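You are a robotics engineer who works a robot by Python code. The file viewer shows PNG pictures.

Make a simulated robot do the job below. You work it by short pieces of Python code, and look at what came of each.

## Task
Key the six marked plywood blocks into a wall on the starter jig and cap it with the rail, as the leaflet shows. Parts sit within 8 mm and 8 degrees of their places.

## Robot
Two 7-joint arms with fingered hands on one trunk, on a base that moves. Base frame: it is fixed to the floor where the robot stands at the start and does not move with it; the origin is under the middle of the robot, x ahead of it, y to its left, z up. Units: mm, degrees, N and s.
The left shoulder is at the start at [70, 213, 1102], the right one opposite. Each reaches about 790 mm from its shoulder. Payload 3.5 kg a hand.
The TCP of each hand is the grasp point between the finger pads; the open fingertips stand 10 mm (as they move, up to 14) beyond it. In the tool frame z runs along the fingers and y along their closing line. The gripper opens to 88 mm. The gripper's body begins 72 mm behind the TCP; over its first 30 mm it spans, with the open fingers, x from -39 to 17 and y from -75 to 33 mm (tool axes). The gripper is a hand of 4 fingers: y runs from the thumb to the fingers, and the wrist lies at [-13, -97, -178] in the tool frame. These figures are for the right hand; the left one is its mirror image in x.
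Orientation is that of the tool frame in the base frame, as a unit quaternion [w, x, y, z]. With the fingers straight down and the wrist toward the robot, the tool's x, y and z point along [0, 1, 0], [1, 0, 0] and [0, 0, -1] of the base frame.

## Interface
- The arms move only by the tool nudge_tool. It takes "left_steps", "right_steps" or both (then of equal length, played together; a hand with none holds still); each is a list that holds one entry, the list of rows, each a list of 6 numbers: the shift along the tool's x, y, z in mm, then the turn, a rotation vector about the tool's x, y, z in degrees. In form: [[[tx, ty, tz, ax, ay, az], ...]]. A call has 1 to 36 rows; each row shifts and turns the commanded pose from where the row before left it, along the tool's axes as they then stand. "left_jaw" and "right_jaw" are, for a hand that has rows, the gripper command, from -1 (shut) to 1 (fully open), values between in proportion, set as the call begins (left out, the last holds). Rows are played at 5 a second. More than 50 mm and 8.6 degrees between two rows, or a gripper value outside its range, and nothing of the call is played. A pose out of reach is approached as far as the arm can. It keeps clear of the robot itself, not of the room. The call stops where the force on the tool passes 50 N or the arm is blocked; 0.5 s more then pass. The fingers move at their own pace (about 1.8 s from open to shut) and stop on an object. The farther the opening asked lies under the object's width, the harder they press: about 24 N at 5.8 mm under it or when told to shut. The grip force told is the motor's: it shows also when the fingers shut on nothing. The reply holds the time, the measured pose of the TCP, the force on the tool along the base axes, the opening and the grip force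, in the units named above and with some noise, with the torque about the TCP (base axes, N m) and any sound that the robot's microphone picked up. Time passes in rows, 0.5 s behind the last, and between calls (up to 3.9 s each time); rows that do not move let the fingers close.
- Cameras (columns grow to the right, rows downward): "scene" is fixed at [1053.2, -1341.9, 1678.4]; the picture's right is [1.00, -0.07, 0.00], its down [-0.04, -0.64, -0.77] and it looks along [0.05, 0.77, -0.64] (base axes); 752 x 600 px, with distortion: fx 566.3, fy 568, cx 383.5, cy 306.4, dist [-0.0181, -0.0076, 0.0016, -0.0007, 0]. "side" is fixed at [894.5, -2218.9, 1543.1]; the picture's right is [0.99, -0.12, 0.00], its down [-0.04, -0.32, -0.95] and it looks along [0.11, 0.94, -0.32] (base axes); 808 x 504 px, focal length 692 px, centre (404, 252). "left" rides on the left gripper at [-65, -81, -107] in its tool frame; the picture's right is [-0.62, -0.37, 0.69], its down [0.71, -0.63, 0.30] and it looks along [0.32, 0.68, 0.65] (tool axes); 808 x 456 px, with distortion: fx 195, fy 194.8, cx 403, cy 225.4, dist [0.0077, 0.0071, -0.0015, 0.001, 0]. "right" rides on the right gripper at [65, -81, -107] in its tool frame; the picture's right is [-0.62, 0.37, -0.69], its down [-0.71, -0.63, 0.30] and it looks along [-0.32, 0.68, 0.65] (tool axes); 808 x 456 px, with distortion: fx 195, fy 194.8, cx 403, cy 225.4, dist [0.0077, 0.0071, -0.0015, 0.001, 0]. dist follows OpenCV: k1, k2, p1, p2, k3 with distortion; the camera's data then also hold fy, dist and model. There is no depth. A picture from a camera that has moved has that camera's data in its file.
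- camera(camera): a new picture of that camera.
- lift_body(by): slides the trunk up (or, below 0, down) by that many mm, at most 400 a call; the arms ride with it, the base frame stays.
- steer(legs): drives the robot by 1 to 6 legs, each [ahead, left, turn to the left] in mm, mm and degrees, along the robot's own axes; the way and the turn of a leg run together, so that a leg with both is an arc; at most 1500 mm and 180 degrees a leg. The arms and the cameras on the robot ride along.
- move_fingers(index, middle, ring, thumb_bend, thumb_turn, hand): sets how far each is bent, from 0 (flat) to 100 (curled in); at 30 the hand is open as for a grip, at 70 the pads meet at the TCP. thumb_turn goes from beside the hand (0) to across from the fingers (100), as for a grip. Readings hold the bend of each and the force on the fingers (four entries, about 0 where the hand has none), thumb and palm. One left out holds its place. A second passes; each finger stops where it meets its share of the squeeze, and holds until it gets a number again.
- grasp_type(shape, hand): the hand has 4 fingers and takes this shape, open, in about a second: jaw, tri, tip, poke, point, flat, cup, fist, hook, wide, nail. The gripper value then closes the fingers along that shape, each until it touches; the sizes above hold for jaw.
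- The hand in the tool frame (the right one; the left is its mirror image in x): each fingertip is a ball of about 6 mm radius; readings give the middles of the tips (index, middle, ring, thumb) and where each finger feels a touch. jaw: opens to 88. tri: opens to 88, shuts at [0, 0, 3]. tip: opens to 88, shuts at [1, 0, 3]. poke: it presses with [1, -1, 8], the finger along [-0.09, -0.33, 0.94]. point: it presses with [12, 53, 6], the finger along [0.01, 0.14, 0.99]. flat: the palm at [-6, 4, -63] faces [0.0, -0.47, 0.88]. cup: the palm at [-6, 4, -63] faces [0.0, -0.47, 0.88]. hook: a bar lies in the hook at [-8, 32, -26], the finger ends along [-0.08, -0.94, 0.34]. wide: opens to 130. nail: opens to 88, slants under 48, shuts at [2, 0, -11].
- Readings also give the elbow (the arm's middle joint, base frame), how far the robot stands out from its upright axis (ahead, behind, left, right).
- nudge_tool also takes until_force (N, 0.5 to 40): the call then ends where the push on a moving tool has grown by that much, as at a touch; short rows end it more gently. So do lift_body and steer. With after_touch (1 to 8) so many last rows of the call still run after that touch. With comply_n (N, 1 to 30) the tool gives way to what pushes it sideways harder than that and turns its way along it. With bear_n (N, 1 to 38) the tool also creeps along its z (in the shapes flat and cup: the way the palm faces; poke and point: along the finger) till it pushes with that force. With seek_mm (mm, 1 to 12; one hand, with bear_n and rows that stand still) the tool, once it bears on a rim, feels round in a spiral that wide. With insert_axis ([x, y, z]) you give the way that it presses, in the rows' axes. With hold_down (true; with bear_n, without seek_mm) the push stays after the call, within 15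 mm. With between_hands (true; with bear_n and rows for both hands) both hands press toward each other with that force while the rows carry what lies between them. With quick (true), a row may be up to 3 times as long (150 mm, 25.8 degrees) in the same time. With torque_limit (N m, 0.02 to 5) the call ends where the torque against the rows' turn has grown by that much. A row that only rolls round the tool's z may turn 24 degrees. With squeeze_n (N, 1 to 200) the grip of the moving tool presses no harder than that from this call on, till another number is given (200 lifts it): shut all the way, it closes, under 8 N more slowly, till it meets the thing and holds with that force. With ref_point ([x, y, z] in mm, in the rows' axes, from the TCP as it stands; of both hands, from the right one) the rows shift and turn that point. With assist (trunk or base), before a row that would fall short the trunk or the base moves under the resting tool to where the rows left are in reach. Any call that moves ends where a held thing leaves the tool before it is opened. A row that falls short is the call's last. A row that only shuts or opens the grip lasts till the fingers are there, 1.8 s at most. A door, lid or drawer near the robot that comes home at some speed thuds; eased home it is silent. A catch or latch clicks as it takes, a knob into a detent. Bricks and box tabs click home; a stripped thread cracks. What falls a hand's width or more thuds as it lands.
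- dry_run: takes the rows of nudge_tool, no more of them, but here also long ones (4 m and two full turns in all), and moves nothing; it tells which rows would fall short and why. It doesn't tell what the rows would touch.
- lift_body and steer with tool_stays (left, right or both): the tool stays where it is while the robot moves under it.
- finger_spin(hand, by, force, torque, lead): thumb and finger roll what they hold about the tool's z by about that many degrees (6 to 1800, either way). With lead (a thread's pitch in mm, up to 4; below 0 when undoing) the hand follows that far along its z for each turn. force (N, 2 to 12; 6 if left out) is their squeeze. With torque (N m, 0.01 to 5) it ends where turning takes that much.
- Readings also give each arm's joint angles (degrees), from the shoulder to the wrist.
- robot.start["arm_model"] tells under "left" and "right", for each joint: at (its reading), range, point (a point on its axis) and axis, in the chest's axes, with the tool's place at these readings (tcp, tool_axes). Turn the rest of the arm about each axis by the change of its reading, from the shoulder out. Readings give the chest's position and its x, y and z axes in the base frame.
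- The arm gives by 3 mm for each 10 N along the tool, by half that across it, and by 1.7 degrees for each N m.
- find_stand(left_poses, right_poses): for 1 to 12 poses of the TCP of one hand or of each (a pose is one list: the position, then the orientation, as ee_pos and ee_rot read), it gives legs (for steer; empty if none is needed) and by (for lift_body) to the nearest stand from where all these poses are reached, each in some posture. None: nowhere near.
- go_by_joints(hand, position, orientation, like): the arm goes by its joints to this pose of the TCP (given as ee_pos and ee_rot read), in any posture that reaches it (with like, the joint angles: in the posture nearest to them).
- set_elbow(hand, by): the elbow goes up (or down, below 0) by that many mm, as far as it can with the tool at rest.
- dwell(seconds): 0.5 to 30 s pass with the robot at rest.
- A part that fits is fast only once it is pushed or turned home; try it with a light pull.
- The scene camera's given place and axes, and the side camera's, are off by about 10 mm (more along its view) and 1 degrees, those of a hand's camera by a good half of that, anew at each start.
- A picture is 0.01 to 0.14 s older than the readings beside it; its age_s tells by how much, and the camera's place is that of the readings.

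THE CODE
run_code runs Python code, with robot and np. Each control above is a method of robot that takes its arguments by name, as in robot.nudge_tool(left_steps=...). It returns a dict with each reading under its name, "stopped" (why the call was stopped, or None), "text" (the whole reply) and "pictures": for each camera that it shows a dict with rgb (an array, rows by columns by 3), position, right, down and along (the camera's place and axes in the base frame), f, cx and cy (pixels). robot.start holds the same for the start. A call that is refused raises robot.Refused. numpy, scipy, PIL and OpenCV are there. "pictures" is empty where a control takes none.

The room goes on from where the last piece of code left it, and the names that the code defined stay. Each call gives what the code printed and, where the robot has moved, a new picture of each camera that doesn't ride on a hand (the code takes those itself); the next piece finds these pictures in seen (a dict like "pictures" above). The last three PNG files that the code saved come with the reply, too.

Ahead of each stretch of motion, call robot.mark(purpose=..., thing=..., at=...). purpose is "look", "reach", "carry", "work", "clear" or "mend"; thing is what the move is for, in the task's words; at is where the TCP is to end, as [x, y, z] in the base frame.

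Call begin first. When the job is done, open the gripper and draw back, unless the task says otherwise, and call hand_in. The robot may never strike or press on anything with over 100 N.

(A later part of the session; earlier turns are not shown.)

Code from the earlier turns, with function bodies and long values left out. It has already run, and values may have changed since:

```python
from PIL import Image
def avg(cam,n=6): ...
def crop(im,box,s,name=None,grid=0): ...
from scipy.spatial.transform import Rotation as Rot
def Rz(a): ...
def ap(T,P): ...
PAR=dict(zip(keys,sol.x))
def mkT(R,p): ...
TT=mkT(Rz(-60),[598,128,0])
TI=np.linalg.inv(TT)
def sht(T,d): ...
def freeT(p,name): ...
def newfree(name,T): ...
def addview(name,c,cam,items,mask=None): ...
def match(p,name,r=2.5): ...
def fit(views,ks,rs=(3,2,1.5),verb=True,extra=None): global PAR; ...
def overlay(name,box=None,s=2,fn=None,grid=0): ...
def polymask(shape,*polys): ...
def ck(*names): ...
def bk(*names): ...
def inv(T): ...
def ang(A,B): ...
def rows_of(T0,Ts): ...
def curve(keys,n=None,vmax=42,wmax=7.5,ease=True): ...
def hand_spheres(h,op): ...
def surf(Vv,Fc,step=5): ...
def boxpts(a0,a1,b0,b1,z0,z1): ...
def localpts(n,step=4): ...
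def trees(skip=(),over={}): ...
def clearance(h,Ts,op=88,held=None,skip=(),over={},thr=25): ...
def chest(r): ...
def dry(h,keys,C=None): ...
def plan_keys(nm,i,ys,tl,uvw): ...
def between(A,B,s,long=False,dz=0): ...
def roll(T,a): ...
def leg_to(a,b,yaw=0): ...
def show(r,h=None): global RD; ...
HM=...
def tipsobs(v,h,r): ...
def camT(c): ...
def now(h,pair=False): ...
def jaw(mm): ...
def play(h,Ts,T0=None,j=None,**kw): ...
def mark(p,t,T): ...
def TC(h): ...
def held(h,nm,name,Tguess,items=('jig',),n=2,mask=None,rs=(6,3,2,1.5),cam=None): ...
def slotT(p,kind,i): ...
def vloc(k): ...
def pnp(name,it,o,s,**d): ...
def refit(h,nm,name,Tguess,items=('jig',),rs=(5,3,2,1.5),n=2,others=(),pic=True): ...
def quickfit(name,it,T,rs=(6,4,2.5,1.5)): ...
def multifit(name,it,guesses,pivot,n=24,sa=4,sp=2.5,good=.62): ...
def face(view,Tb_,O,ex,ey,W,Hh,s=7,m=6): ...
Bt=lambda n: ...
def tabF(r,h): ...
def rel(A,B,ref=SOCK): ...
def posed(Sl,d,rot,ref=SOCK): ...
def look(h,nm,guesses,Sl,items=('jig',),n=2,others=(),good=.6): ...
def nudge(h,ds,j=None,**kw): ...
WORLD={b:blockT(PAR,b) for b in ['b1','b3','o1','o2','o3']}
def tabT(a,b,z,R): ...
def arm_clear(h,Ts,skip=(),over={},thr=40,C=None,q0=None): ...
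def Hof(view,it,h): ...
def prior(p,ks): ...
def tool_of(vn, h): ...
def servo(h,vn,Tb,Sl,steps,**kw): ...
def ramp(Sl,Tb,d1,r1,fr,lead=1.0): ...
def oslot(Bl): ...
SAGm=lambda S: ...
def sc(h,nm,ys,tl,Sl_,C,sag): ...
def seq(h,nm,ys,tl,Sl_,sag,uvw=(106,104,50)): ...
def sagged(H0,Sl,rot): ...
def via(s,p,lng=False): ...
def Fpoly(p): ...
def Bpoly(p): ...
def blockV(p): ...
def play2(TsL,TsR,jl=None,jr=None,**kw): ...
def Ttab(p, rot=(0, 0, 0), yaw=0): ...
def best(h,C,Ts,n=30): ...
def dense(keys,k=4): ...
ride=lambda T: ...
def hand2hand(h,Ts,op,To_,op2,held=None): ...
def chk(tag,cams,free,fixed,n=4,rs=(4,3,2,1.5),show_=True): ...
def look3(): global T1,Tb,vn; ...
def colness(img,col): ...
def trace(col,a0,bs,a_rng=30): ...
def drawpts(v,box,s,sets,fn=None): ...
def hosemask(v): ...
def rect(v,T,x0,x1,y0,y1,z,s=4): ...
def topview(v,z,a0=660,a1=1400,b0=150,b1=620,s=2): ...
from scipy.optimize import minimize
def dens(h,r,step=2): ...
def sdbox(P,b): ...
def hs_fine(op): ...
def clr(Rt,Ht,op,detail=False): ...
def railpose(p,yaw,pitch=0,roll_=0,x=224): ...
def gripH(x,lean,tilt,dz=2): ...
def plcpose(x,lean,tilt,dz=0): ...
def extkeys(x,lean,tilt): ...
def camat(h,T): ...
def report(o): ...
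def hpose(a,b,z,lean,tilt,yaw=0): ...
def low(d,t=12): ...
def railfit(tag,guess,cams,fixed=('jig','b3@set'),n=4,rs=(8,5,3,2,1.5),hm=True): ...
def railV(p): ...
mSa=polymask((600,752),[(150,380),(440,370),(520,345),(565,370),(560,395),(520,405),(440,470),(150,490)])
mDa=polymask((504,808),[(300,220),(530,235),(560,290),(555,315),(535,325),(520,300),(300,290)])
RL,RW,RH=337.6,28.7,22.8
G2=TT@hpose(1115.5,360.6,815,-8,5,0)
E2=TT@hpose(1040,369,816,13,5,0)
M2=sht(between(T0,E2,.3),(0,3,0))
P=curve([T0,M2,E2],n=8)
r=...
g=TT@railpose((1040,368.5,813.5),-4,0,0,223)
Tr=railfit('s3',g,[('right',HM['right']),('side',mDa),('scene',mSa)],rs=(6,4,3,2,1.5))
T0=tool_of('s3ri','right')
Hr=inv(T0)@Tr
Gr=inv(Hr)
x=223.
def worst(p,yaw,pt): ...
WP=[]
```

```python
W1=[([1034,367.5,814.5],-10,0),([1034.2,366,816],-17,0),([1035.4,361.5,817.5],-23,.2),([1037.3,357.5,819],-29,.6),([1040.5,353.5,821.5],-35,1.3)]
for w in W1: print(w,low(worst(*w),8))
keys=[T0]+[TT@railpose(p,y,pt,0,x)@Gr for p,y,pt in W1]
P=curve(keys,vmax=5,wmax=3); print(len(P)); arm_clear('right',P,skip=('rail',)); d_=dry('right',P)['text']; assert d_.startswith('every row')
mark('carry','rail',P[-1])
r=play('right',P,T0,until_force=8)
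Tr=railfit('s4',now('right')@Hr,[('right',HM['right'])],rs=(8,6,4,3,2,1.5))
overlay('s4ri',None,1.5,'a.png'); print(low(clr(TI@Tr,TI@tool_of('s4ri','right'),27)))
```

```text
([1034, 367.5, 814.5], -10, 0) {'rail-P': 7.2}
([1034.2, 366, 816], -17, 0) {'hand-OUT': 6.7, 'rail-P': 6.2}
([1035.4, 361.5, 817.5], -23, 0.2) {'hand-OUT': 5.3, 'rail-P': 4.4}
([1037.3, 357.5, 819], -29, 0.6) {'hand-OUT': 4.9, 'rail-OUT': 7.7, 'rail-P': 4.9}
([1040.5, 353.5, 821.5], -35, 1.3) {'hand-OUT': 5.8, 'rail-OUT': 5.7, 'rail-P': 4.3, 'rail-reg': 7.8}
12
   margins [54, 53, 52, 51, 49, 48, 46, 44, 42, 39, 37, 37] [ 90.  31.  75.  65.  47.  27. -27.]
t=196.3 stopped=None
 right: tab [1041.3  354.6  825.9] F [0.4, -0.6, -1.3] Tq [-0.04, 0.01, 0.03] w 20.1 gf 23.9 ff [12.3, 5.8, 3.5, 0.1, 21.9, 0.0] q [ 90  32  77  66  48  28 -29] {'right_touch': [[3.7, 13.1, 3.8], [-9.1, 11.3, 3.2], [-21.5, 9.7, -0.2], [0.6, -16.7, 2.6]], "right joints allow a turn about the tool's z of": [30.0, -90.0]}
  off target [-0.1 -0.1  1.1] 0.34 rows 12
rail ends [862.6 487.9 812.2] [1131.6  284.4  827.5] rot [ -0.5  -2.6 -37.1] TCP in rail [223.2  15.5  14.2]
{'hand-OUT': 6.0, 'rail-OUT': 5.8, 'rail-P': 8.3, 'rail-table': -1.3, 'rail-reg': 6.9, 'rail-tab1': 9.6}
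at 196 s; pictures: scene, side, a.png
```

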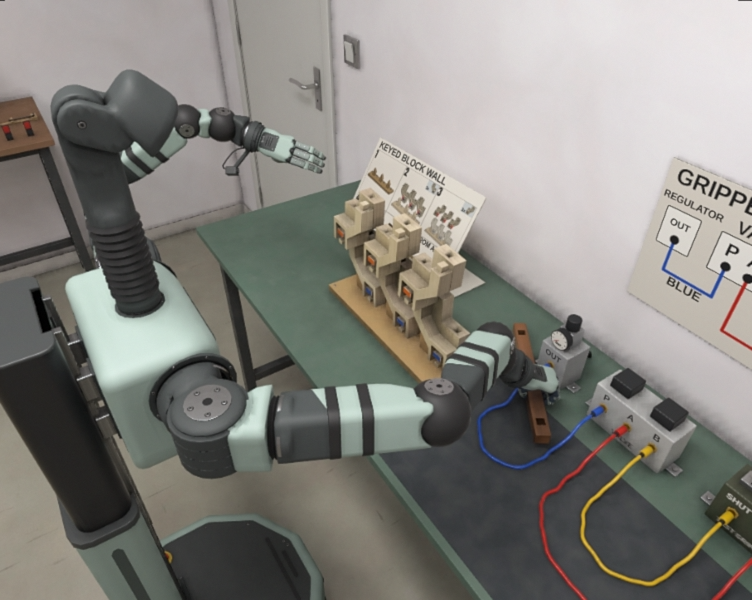

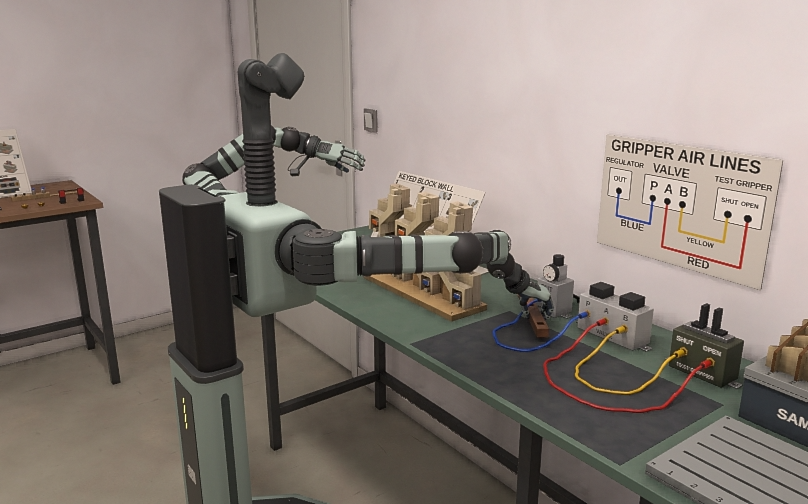

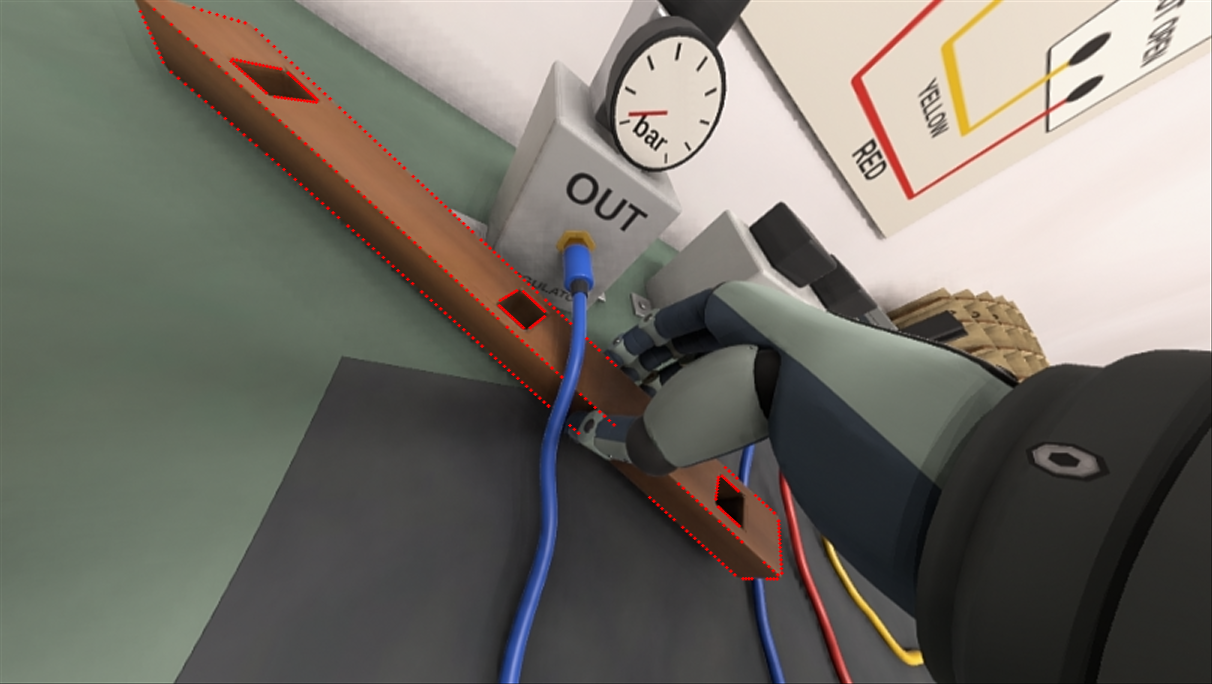

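```python
T0=tool_of('s4ri','right'); Hr=inv(T0)@Tr; Gr=inv(Hr); Rt0=TI@Tr; c0=ap(Rt0,[x,RW/2,RH/2]); print(c0)
yw=-36.8; u_=np.array([np.cos(np.radians(yw)),np.sin(np.radians(yw)),0]); sx=(c0[0]-1014.5)/u_[0]; zO=c0[2]-sx*np.sin(np.radians(2.6))
W2=[]
for s in(25,60,110,170,232):
    pt=min(6,np.degrees(np.arcsin((zO-RH/2-801.5)/max(x-sx-s,30)))); p=c0+u_*s; p[2]=zO+(sx+s)*np.sin(np.radians(pt))+.3; W2.append((p,yw,pt)); print(s,p.round(1),round(pt,1),low(worst(p,yw,pt),9))
PIN=np.array([ap(TI,ap(WORLD[k],[106.25,135,43.95])) for k in('o1','o2','o3')]); print(PIN)
aT=PIN[:,0].mean()-169+x
W3=[((1235,185,900),-30,4),((1150,150,1030),-12,1),((980,160,1125),-2,-1),((aT-2,172,1128),0,-1)]
keys=[T0]+[TT@railpose(p,y,pt,-.5,x)@Gr for p,y,pt in W2+W3]
Pa=curve(keys[:6],vmax=24,ease=False); Pb=curve(keys[5:],vmax=40,wmax=6); Pa=[between(T0,Pa[0],.4)]+Pa; P=Pa+Pb; print(len(Pa),len(Pb))
for T in P[:14]:
    print(ap(TI,T[:3,3]).round(), low(clr(TI@T@Hr,TI@T,27),10))
clearance('right',P[12:],24,held=('rail',Hr),thr=45); arm_clear('right',P,skip=('rail',)); print(dry('right',P)['text'][:60]); hand2hand('right',P[-5:],24,now('left'),60,('rail',Hr))
```

```text
[1040.3  353.5  822.3]
25 [1060.3  338.5  823.9] 2.7 {'rail-OUT': 4.6, 'rail-P': 1.7, 'rail-reg': 4.5, 'rail-tab1': 6.0}
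60 [1088.3  317.5  826.8] 3.5 {'rail-OUT': 3.8, 'rail-P': 3.9, 'rail-reg': 3.9, 'rail-tab1': 5.1}
110 [1128.4  287.6  835.1] 5.6 {'rail-OUT': 2.5, 'rail-reg': 2.2}
170 [1176.4  251.6  842.3] 6 {'rail-OUT': 4.8}
232 [1226.1  214.5  848.8] 6 {'rail-P': 4.3}
[[ 602.4  221.3 1085.5]
 [ 736.   221.4 1086.3]
 [ 872.2  221.7 1085.5]]
11 17
[1049.  349.  826.] {'rail-OUT': 5.6, 'rail-P': 2.8, 'rail-table': -0.8, 'rail-reg': 7.4, 'rail-tab1': 9.4}
[1060.  340.  827.] {'rail-OUT': 5.4, 'rail-P': 2.4, 'rail-table': -0.3, 'rail-reg': 7.4}
[1078.  326.  828.] {'rail-OUT': 5.3, 'rail-P': 3.5, 'rail-table': -0.3, 'rail-reg': 7.4}
[1097.  313.  831.] {'rail-OUT': 5.1, 'rail-P': 5.5, 'rail-table': -0.5, 'rail-reg': 7.3}
[1115.  299.  835.] {'hand-P': 8.7, 'rail-OUT': 4.9, 'rail-P': 8.6, 'rail-table': -1.0, 'rail-reg': 7.3, 'rail-tab1': 10.0}
[1134.  285.  839.] {'rail-OUT': 4.7, 'rail-table': 0.3, 'rail-reg': 7.3}
[1152.  271.  842.] {'rail-OUT': 4.7, 'rail-table': 2.5, 'rail-reg': 9.7}
[1171.  257.  844.] {'rail-OUT': 4.8, 'rail-table': 4.7}
[1190.  243.  847.] {'rail-OUT': 4.7, 'rail-table': 7.2}
[1208.  229.  849.] {'rail-OUT': 5.2, 'rail-table': 9.7}
[1227.  216.  852.] {}
[1232.  205.  867.] {}
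[1236.  186.  902.] {}
[1227.  173.  938.] {}
   ('held', 'o3') 5:25 6:13 7:20 8:32 9:39 10:39 11:39 12:37 13:35 14:33 15:32
   ('held', 'o2') 9:42 10:37 11:37 12:36 13:35 14:33 15:32
   ('hand', 'o3') 11:43(s4) 12:32(s14) 13:31(s14) 14:43(s14)
   ('held', 'o1') 13:37 14:35 15:34
   margins [36, 36, 35, 35, 34, 33, 34, 34, 35, 35, 36, 34, 30, 24, 18, 14, 10, 9, 8, 9, 10, 12, 15, 17, 18, 20, 21, 21] [138.  21.  78.  98.  63.  -8.  -7.]
every row is in reach
right fingertips at the last pose, as 
   to other hand [167, 128, 90, 61, 47]
at 196 s; pictures: scene, side
```

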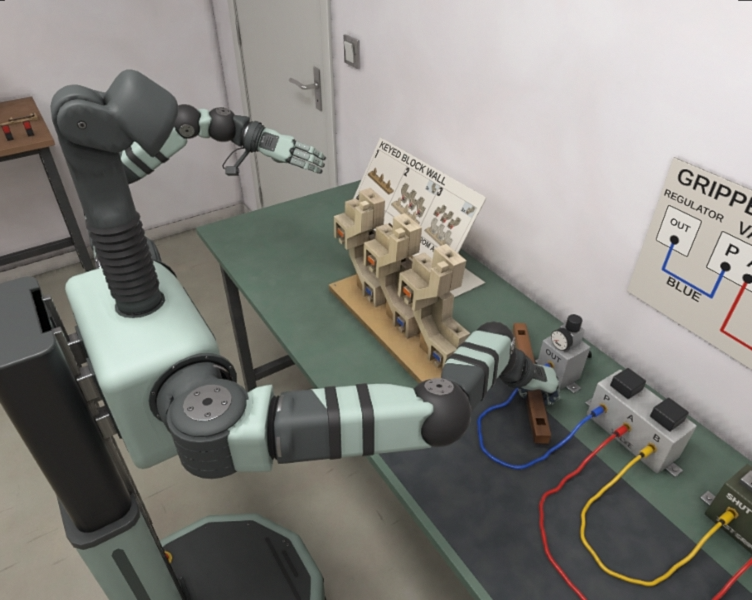

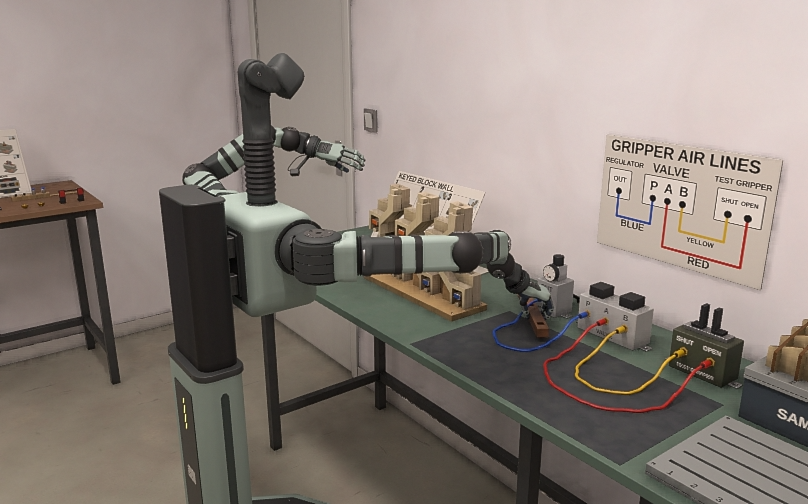

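```python
W3=[((1228,180,895),-29,4),((1175,125,1010),-12,1),((1085,112,1110),-2,0)]
keys=[T0]+[TT@railpose(p,y,pt,-.5,x)@Gr for p,y,pt in W2+W3]
Pa=curve(keys[:6],vmax=19,ease=False); Pb=curve(keys[5:],vmax=38,wmax=6); Pa=[between(T0,Pa[0],.4)]+Pa; P=Pa+Pb; print(len(Pa),len(Pb))
clearance('right',P[len(Pa):],24,held=('rail',Hr),thr=60); arm_clear('right',P,skip=('rail',)); d_=dry('right',P)['text']; assert d_.startswith('every row')
mark('carry','rail',TT@railpose((aT,221,1098),0,0,0,x)@Gr)
r=play('right',P,T0)
Tr=railfit('s5',now('right')@Hr,[('right',HM['right'])],fixed=['jig','b2@set','b3@set','o3@set','o2@set'],rs=(12,8,6,4,3,2,1.5),hm=False)
overlay('s5ri',None,1.5,'a.png'); print(rel(now('right')@Hr,Tr,[x,14,11]))
```

```text
14 11
   ('hand', 'table') 0:53(s0)
   ('held', 'table') 0:28
   margins [36, 36, 35, 35, 35, 34, 33, 34, 34, 34, 35, 35, 35, 36, 35, 31, 26, 21, 16, 11, 7, 4, 3, 3, 4] [141.  72.  83. 113.  80. -15. -43.]
t=201.8 stopped=None
 right: tab [1084.1  115.3 1114.2] F [0.0, -0.7, -1.3] Tq [-0.06, -0.02, 0.03] w 19.8 gf 23.7 ff [12.0, 6.8, 4.6, 0.0, 23.5, 0.1] q [138  71  86 112  81 -14 -43] {'right_touch': [[4.7, 13.6, 2.7], [-9.5, 12.6, 2.9], [-23.6, 10.9, -0.6], [-0.8, -16.5, 2.4]], "right joints allow a turn about the tool's z of": [130.0, -220.0]}
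  off target [-0.5  1.1  0.3] 0.31 rows 25
rail ends [ 862.   120.3 1110.3] [1199.2  104.9 1116.6] rot [-3.  -1.  -2.6] TCP in rail [222.   19.1  11. ]
('d', array([ 0.2, -3. ,  4.2]), 'rot', array([-2.2, -1.1, -0.6]))
at 202 s; pictures: scene, side, a.png
```

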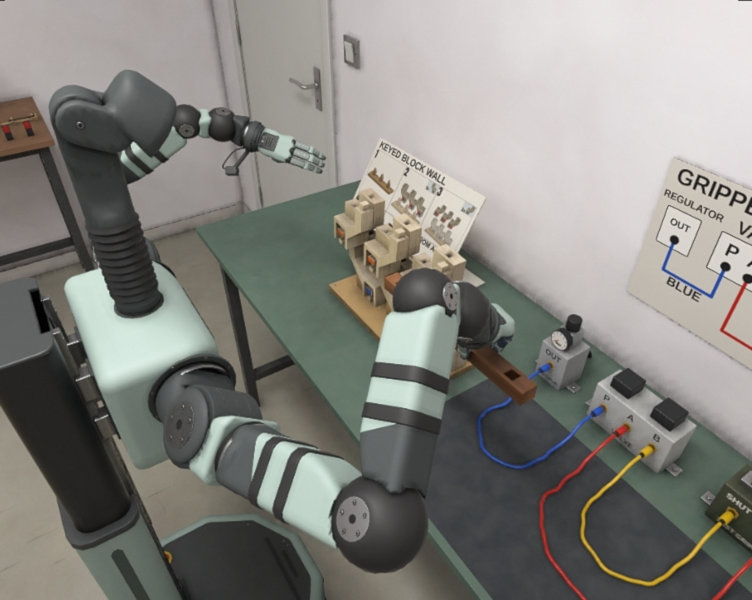

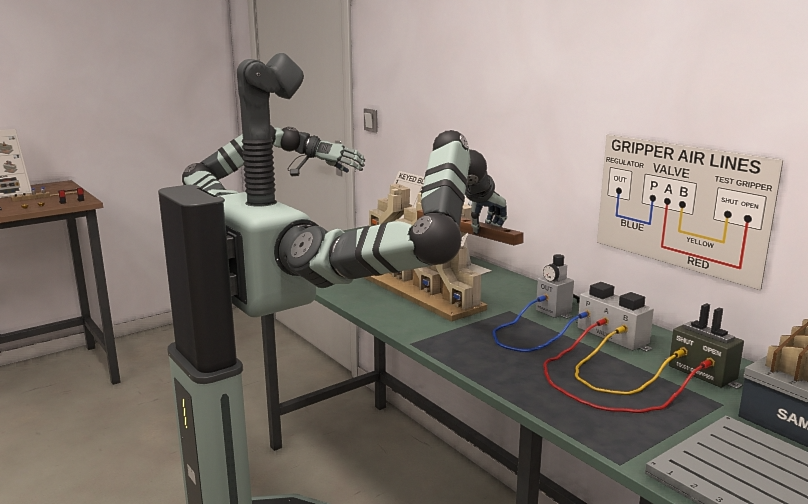

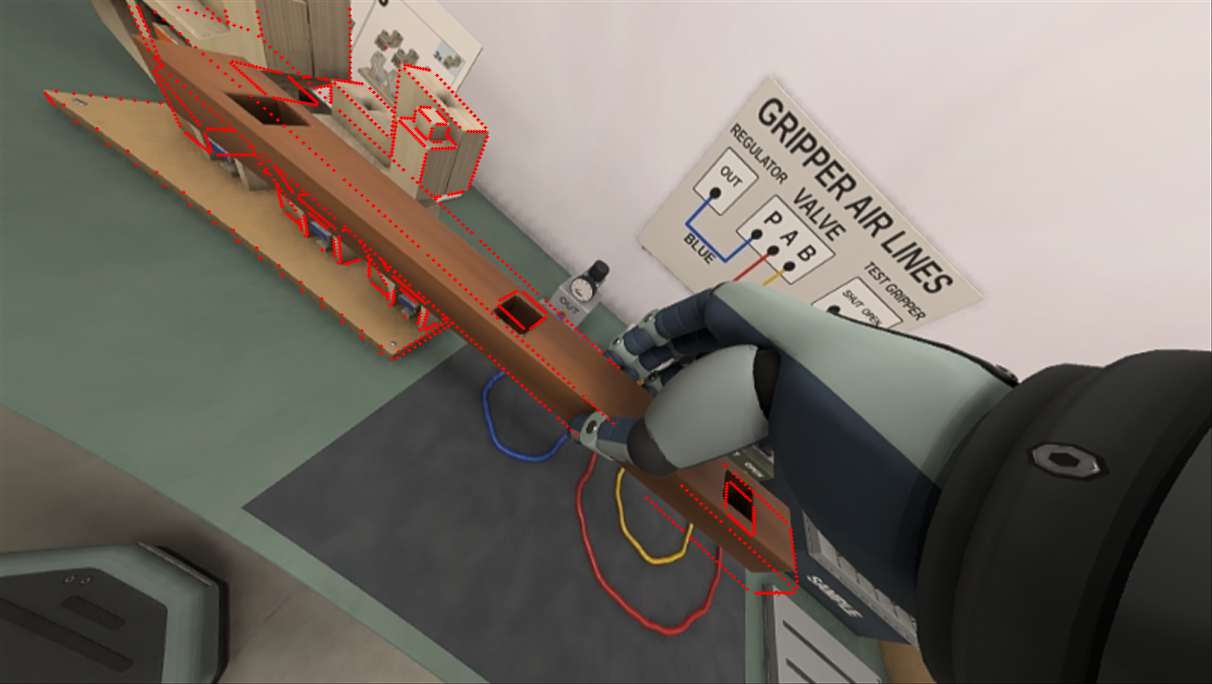

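```python
def turned(T,piv,rot):
    dR=Rot.from_rotvec(TT[:3,:3]@np.radians(rot)).as_matrix(); return mkT(dR@T[:3,:3],piv+dR@(T[:3,3]-piv))
def raildesc(T,vr=None):
    Tt=TI@T; hs=ap(Tt,[[PAR['hx']+i*PAR['hpt'],PAR['hy'],0] for i in range(3)])
    print('rot',np.degrees(Rot.from_matrix(Tt[:3,:3]).as_rotvec()).round(2).tolist(),'holes-pins',(hs-PIN).round(1).tolist(),'TCP in rail',ap(inv(T),tool_of(vr,'right')[:3,3]).round(1) if vr else '')
def rlook(tag,guess,fixed,others=(),n=4,pits=(0,-1.5,1.5,-3,-4.5,3,-6,-8),yaws=(0,1.5,-1.5),good=.7,free=()):
    it='rail@'+tag; newfree(it,guess); v=tag+'ri'; c=avg('right',n); fr=[f+'@'+tag for f in free]
    for f in free: newfree(f+'@'+tag,WORLD[f])
    addview(v,c,'R0',[it]+list(fixed)+fr,HM['right']); piv=(camT(c)@inv(TC('right')))[:3,3]; res=[]
    for y in yaws:
        for p in pits:
            res.append(quickfit(v,it,turned(guess,piv,(0,p,y)),rs=(5,3,2,1.5)))
            if res[-1][1]>good: break
        if res[-1][1]>good: break
    T,s=max(res,key=lambda q:q[1]); newfree(it,T); vs=[v]; kk=ck(it+'.',v+':',*[f+'.' for f in fr])
    for cam,mask in others:
        nn=tag+cam[:2]; addview(nn,avg(cam,n),{'left':'L0','scene':'S0','side':'D0'}[cam],[it]+list(fixed)+fr,mask); vs.append(nn)
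        if cam=='left': kk+=ck(nn+':')
    fit(vs,kk,rs=(2.5,2,1.5),verb=False); T=freeT(PAR,it); print('score',round(s,2),len(res)); return T,v
Tr,vr=rlook('s6',now('right')@Hr,['jig','b2@set','b3@set','o3@set','o2@set']); raildesc(Tr,vr)
overlay(vr,None,1.5,'a.png')
```

```text
score 0.83 4
rot [0.29, -3.24, -0.44] holes-pins [[294.3, -105.8, 3.3], [295.0, -106.9, 10.1], [293.2, -108.3, 18.5]] TCP in rail [222.6  15.2  14.4]
at 202 s; pictures: a.png
```

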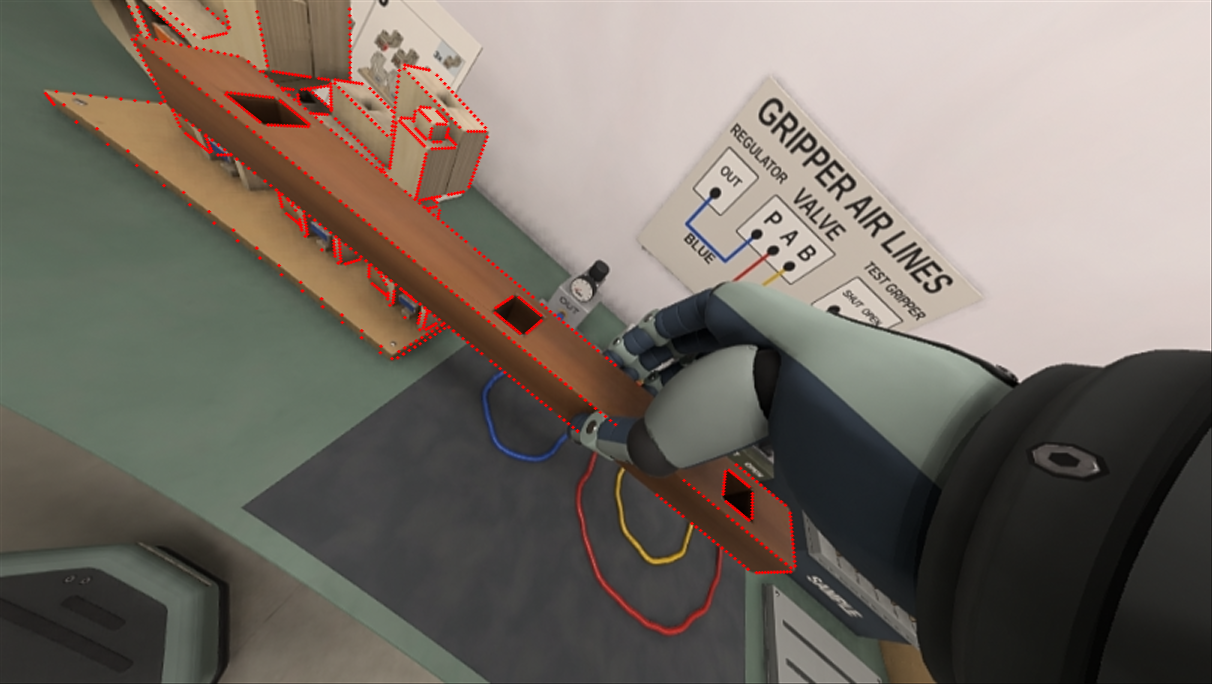

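```python
T0=tool_of(vr,'right'); Hr=inv(T0)@Tr; Gr=inv(Hr); x=222.6
aT=PIN[:,0].mean()-(PAR['hx']+PAR['hpt'])+x; print(aT)
W=[((1010,128,1130),0,-.5),((880,170,1136),0,-.8),((aT-2,212,1127),0,-.6)]
keys=[T0]+[TT@railpose(p,y,pt,0,x)@Gr for p,y,pt in W]
P=curve(keys,vmax=32,wmax=4); print(len(P))
clearance('right',P,24,held=('rail',Hr),thr=30); arm_clear('right',P,skip=('rail',)); d_=dry('right',P)['text']; assert d_.startswith('every row'); hand2hand('right',P[-3:],24,now('left'),60,('rail',Hr))
r=play('right',P,T0)
FIX=['jig','b1@set','b2@set','b3@set']; OR=['o1@set','o2@set','o3@set']
Tr,vr=rlook('p1',now('right')@Hr,FIX+OR); raildesc(Tr,vr)
overlay(vr,None,2,'a.png'); Image.fromarray(crop(avg('left',4),(340,30,600,290),4)).save('b.png')
```

```text
790.5962968934253
12
   ('hand', 'o3') 8:26(s14) 9:25(s14) 10:19(s14) 11:22(s14)
   ('held', 'o2') 8:28 9:20 10:17 11:16
   ('held', 'o3') 8:27 9:20 10:16 11:15
   ('held', 'o1') 9:23 10:19 11:18
   margins [5, 8, 11, 13, 16, 17, 19, 21, 22, 23, 25, 25] [135.  19.  75.  89.  59.  -9. -11.]
   to other hand [78, 62, 57]
t=204.7 stopped=None
 right: tab [ 788.5  212.9 1129.1] F [-0.2, -0.1, -0.8] Tq [-0.05, -0.03, -0.02] w 18.7 gf 24.0 ff [12.7, 6.5, 2.8, 0.1, 21.9, 0.0] q [134  20  77  90  61  -8 -12] {'right_touch': [[6.7, 14.9, 4.4], [-8.6, 11.5, 2.2], [-23.8, 11.1, -0.8], [-0.2, -15.5, 2.8]], "right joints allow a turn about the tool's z of": [50.0, -130.0]}
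  off target [-0.1  0.  -1.9] 0.39 rows 12
score 0.83 4
rot [-0.4, -3.66, 0.6] holes-pins [[-0.9, -11.8, 16.0], [-0.2, -10.4, 23.8], [-2.1, -9.4, 33.2]] TCP in rail [223.2  15.   14.6]
at 205 s; pictures: scene, side, a.png, b.png
```

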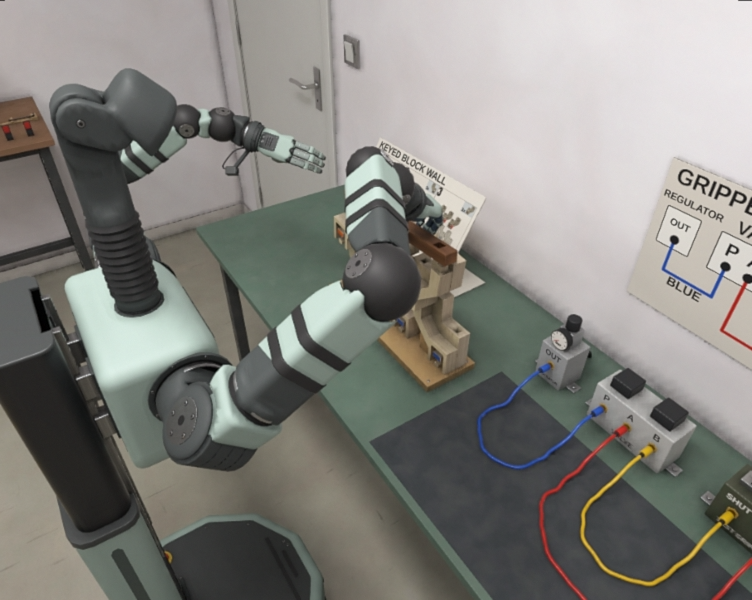

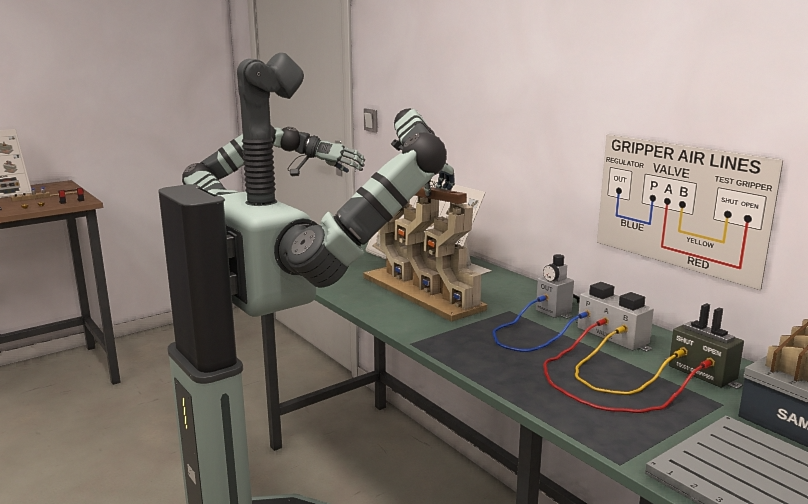

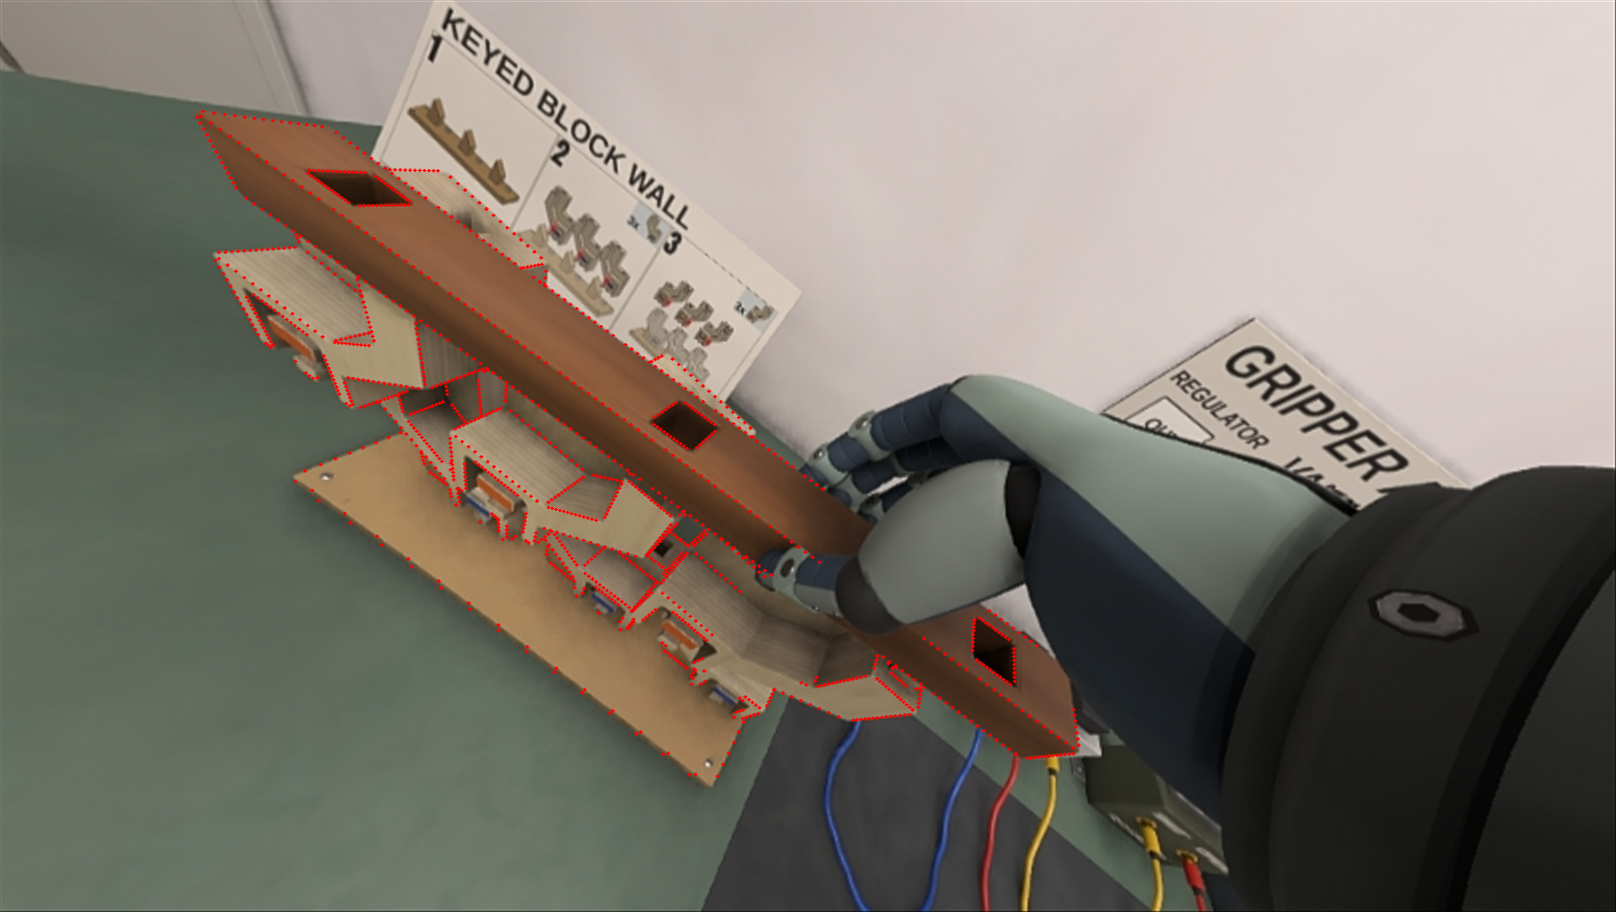

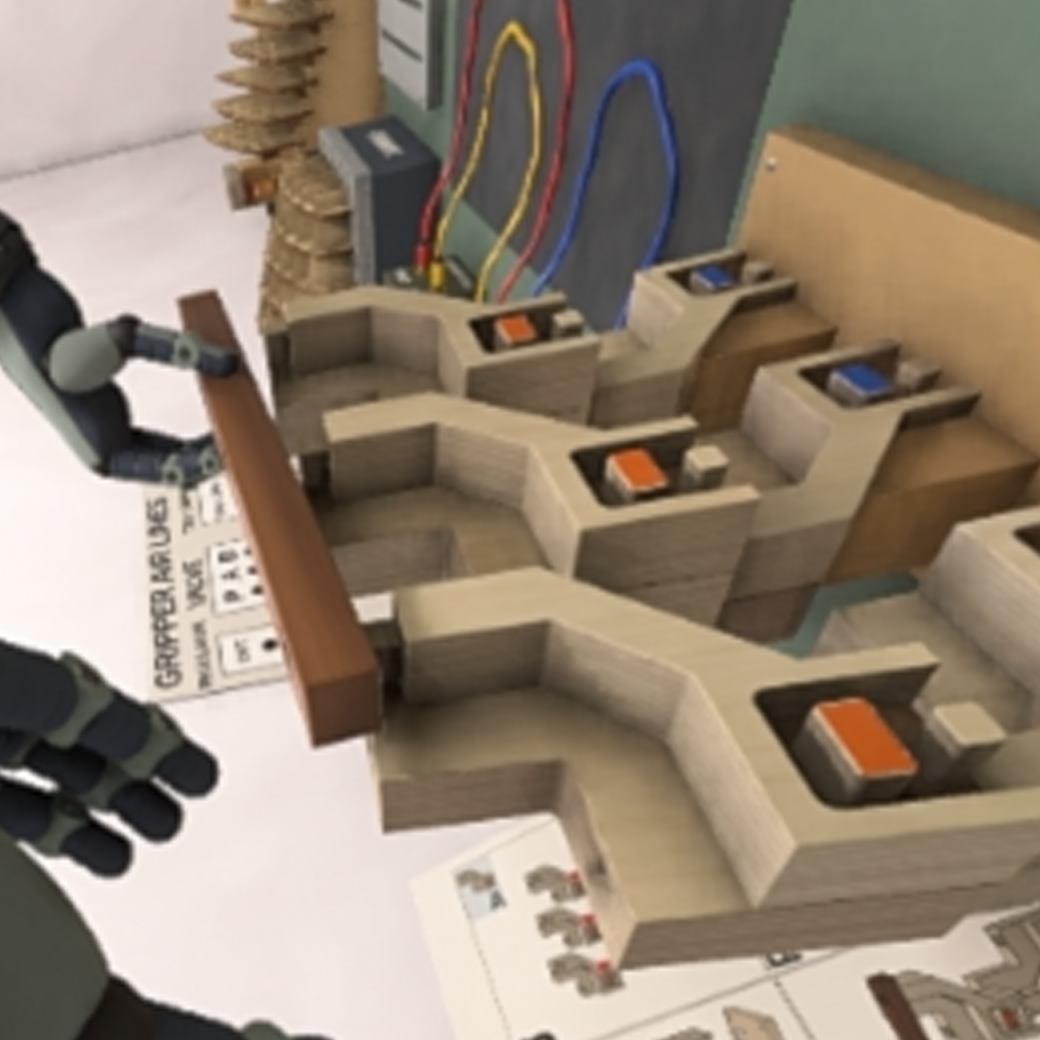

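```python
mLr=HM['left']|polymask((456,808),[(340,70),(372,95),(402,112),(402,130),(396,156),(360,156),(330,130)])
mSr=polymask((600,752),[(200,340),(335,270),(345,160),(380,140),(445,200),(440,225),(415,225),(425,290),(395,330),(240,470),(160,470)])
def pinsof(tag): return np.array([ap(TI,ap(freeT(PAR,f'{k}@{tag}'),[106.25,135,43.95])) for k in('o1','o2','o3')])
def rl(tag,guess,free=('o1','o2','o3'),n=5,**kw):
    global PIN,Tr,vr
    Tr,vr=rlook(tag,guess,FIX+[k+'@set' for k in('o1','o2','o3') if k not in free],others=[('left',mLr),('scene',mSr)],free=free,n=n,**kw)
    for k in free: WORLD[k]=freeT(PAR,k+'@'+tag)
    PIN=np.array([ap(TI,ap(WORLD[k],[106.25,135,43.95])) for k in('o1','o2','o3')])
    print('pins',PIN.round(1).tolist(),'lean',[rel(oslot(WORLD['b'+k[1]]),WORLD[k])[3].round(1).tolist() for k in('o1','o2','o3')]); raildesc(Tr,vr)
rl('p2',Tr)
overlay('p2le',(370,80,500,250),7,'a.png'); overlay('p2sc',(380,200,490,330),7,'b.png')
```

```text
score 0.83 1
pins [[602.3, 221.4, 1085.7], [735.7, 221.6, 1086.7], [871.8, 222.2, 1086.3]] lean [[0.5, 4.3, -0.3], [-0.2, 3.6, 0.5], [-0.3, 4.2, -0.3]]
rot [-0.48, -3.69, 0.63] holes-pins [[-1.0, -11.7, 15.9], [-0.1, -10.4, 23.5], [-1.9, -9.5, 32.6]] TCP in rail [223.2  15.   14.6]
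at 205 s; pictures: a.png, b.png
```

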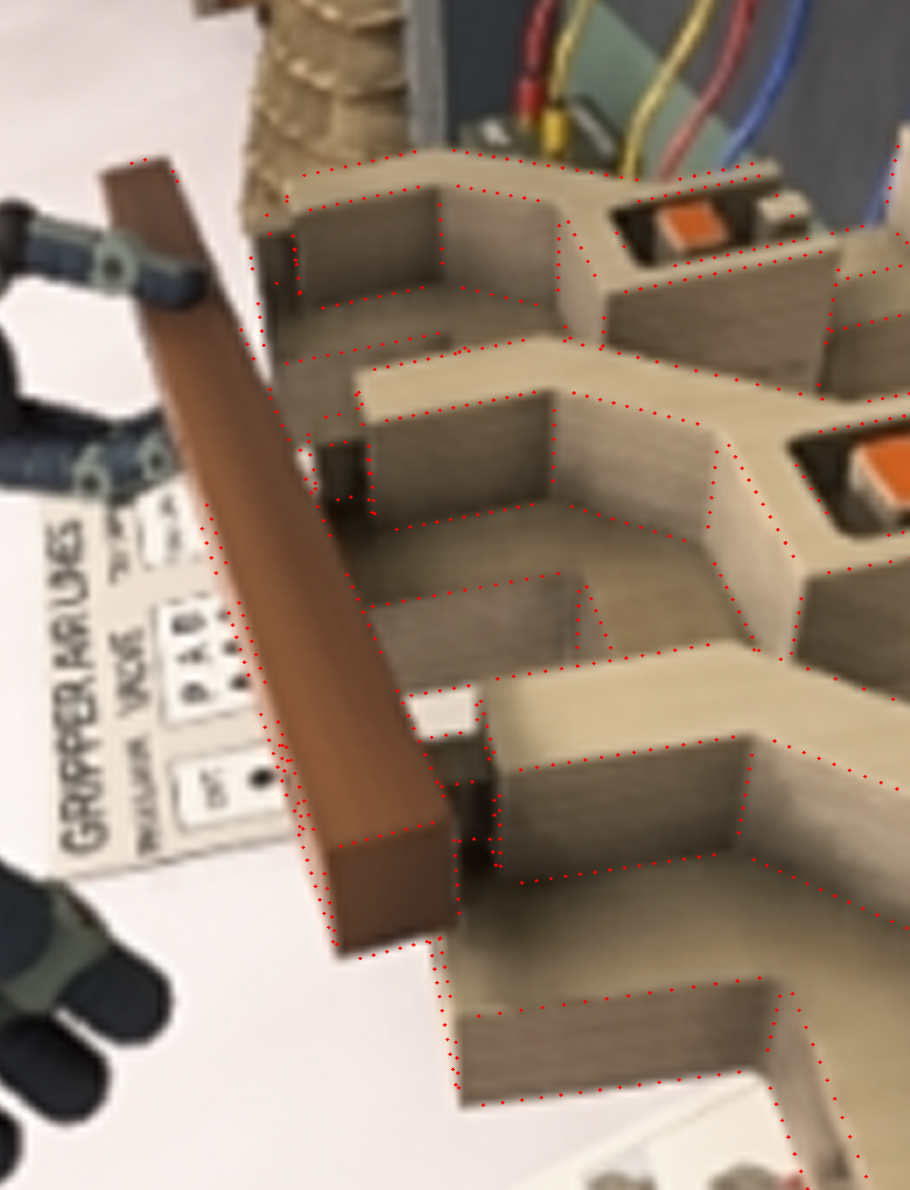

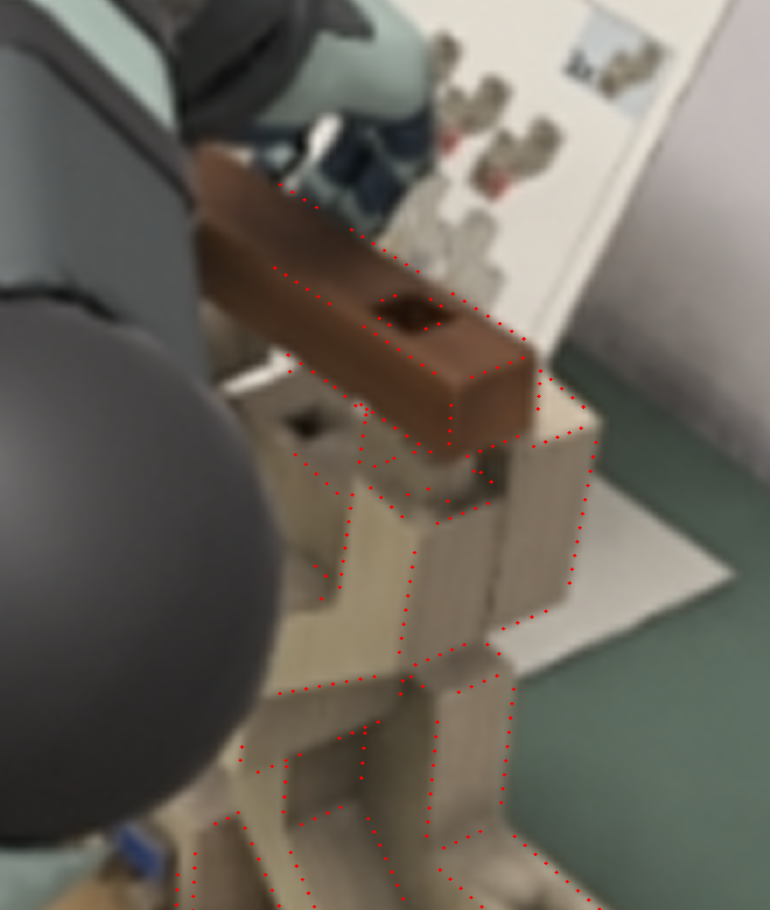

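```python
def rpose(a,b1,b3,z1,z2,roll_=0):
    p1=PIN[0]+[a,b1,z1]; yaw=np.degrees(np.arctan2(PIN[2,1]+b3-p1[1],270)); pt=np.degrees(np.arcsin((PIN[1,2]+z2-p1[2])/135))
    R=Rz(yaw)@Rot.from_euler('y',-pt,degrees=True).as_matrix()@Rot.from_euler('x',roll_,degrees=True).as_matrix()
    return TT@mkT(R,p1-R@[PAR['hx'],PAR['hy'],0])
def rservo(steps,**kw):
    global Hr
    T0=tool_of(vr,'right'); Hr=inv(T0)@Tr; Ts=[rpose(*s)@inv(Hr) for s in steps]
    print('TCP move',TI[:3,:3]@(Ts[-1][:3,3]-T0[:3,3]),'turn',rel(T0,Ts[-1])[3])
    r=show(robot.nudge_tool(right_steps=[rows_of(T0,Ts)],**kw),'right'); print('  F,T table',tabF(r,'right'),'TCP moved',TI[:3,:3]@(now('right')[:3,3]-TI_prev[:3,3])); return r
TI_prev=now('right')
r=rservo([(-.7,-9,-7.5,19,24.5,-.3),(-.2,-4.5,-3.8,20.3,24.5,0),(.3,-.8,-.7,20.5,24.3,0),(.4,.3,0,19.8,24,0)])
rl('p3',now('right')@Hr,pits=(-1.5,-3,0,-4.5))
overlay('p3le',(370,80,500,250),6,'a.png'); overlay('p3ri',(80,30,560,400),3,'b.png')
```

```text
TCP move [ 2.  10.1 -0.9] turn [ 0.5  1.5 -0.5]
t=206.1 stopped=None
 right: tab [ 790.7  224.2 1128.2] F [-0.6, -0.5, -1.0] Tq [-0.1, -0.03, -0.01] w 18.7 gf 24.4 ff [12.6, 6.5, 2.8, 0.1, 22.1, 0.0] q [133  20  77  89  59  -7 -12] {'right_touch': [[5.7, 14.3, 4.0], [-9.1, 12.2, 2.9], [-23.5, 11.2, -1.4], [-0.3, -15.3, 1.8]], "right joints allow a turn about the tool's z of": [50.0, -130.0]}
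  F,T table (array([ 0.1, -0.8, -1. ]), array([ -24. , -101.6,  -10. ])) TCP moved [ 3.2 11.3 -0.2]
score 0.83 1
pins [[602.3, 221.8, 1085.6], [735.9, 222.0, 1086.4], [871.7, 222.2, 1086.1]] lean [[0.3, 4.3, -0.3], [-0.4, 3.6, 0.5], [-0.1, 3.9, -0.3]]
rot [-0.03, -2.27, -0.14] holes-pins [[0.9, 1.2, 20.2], [1.8, 0.6, 24.7], [0.4, 0.0, 30.3]] TCP in rail [223.3  15.1  14.5]
at 206 s; pictures: scene, side, a.png, b.png
```

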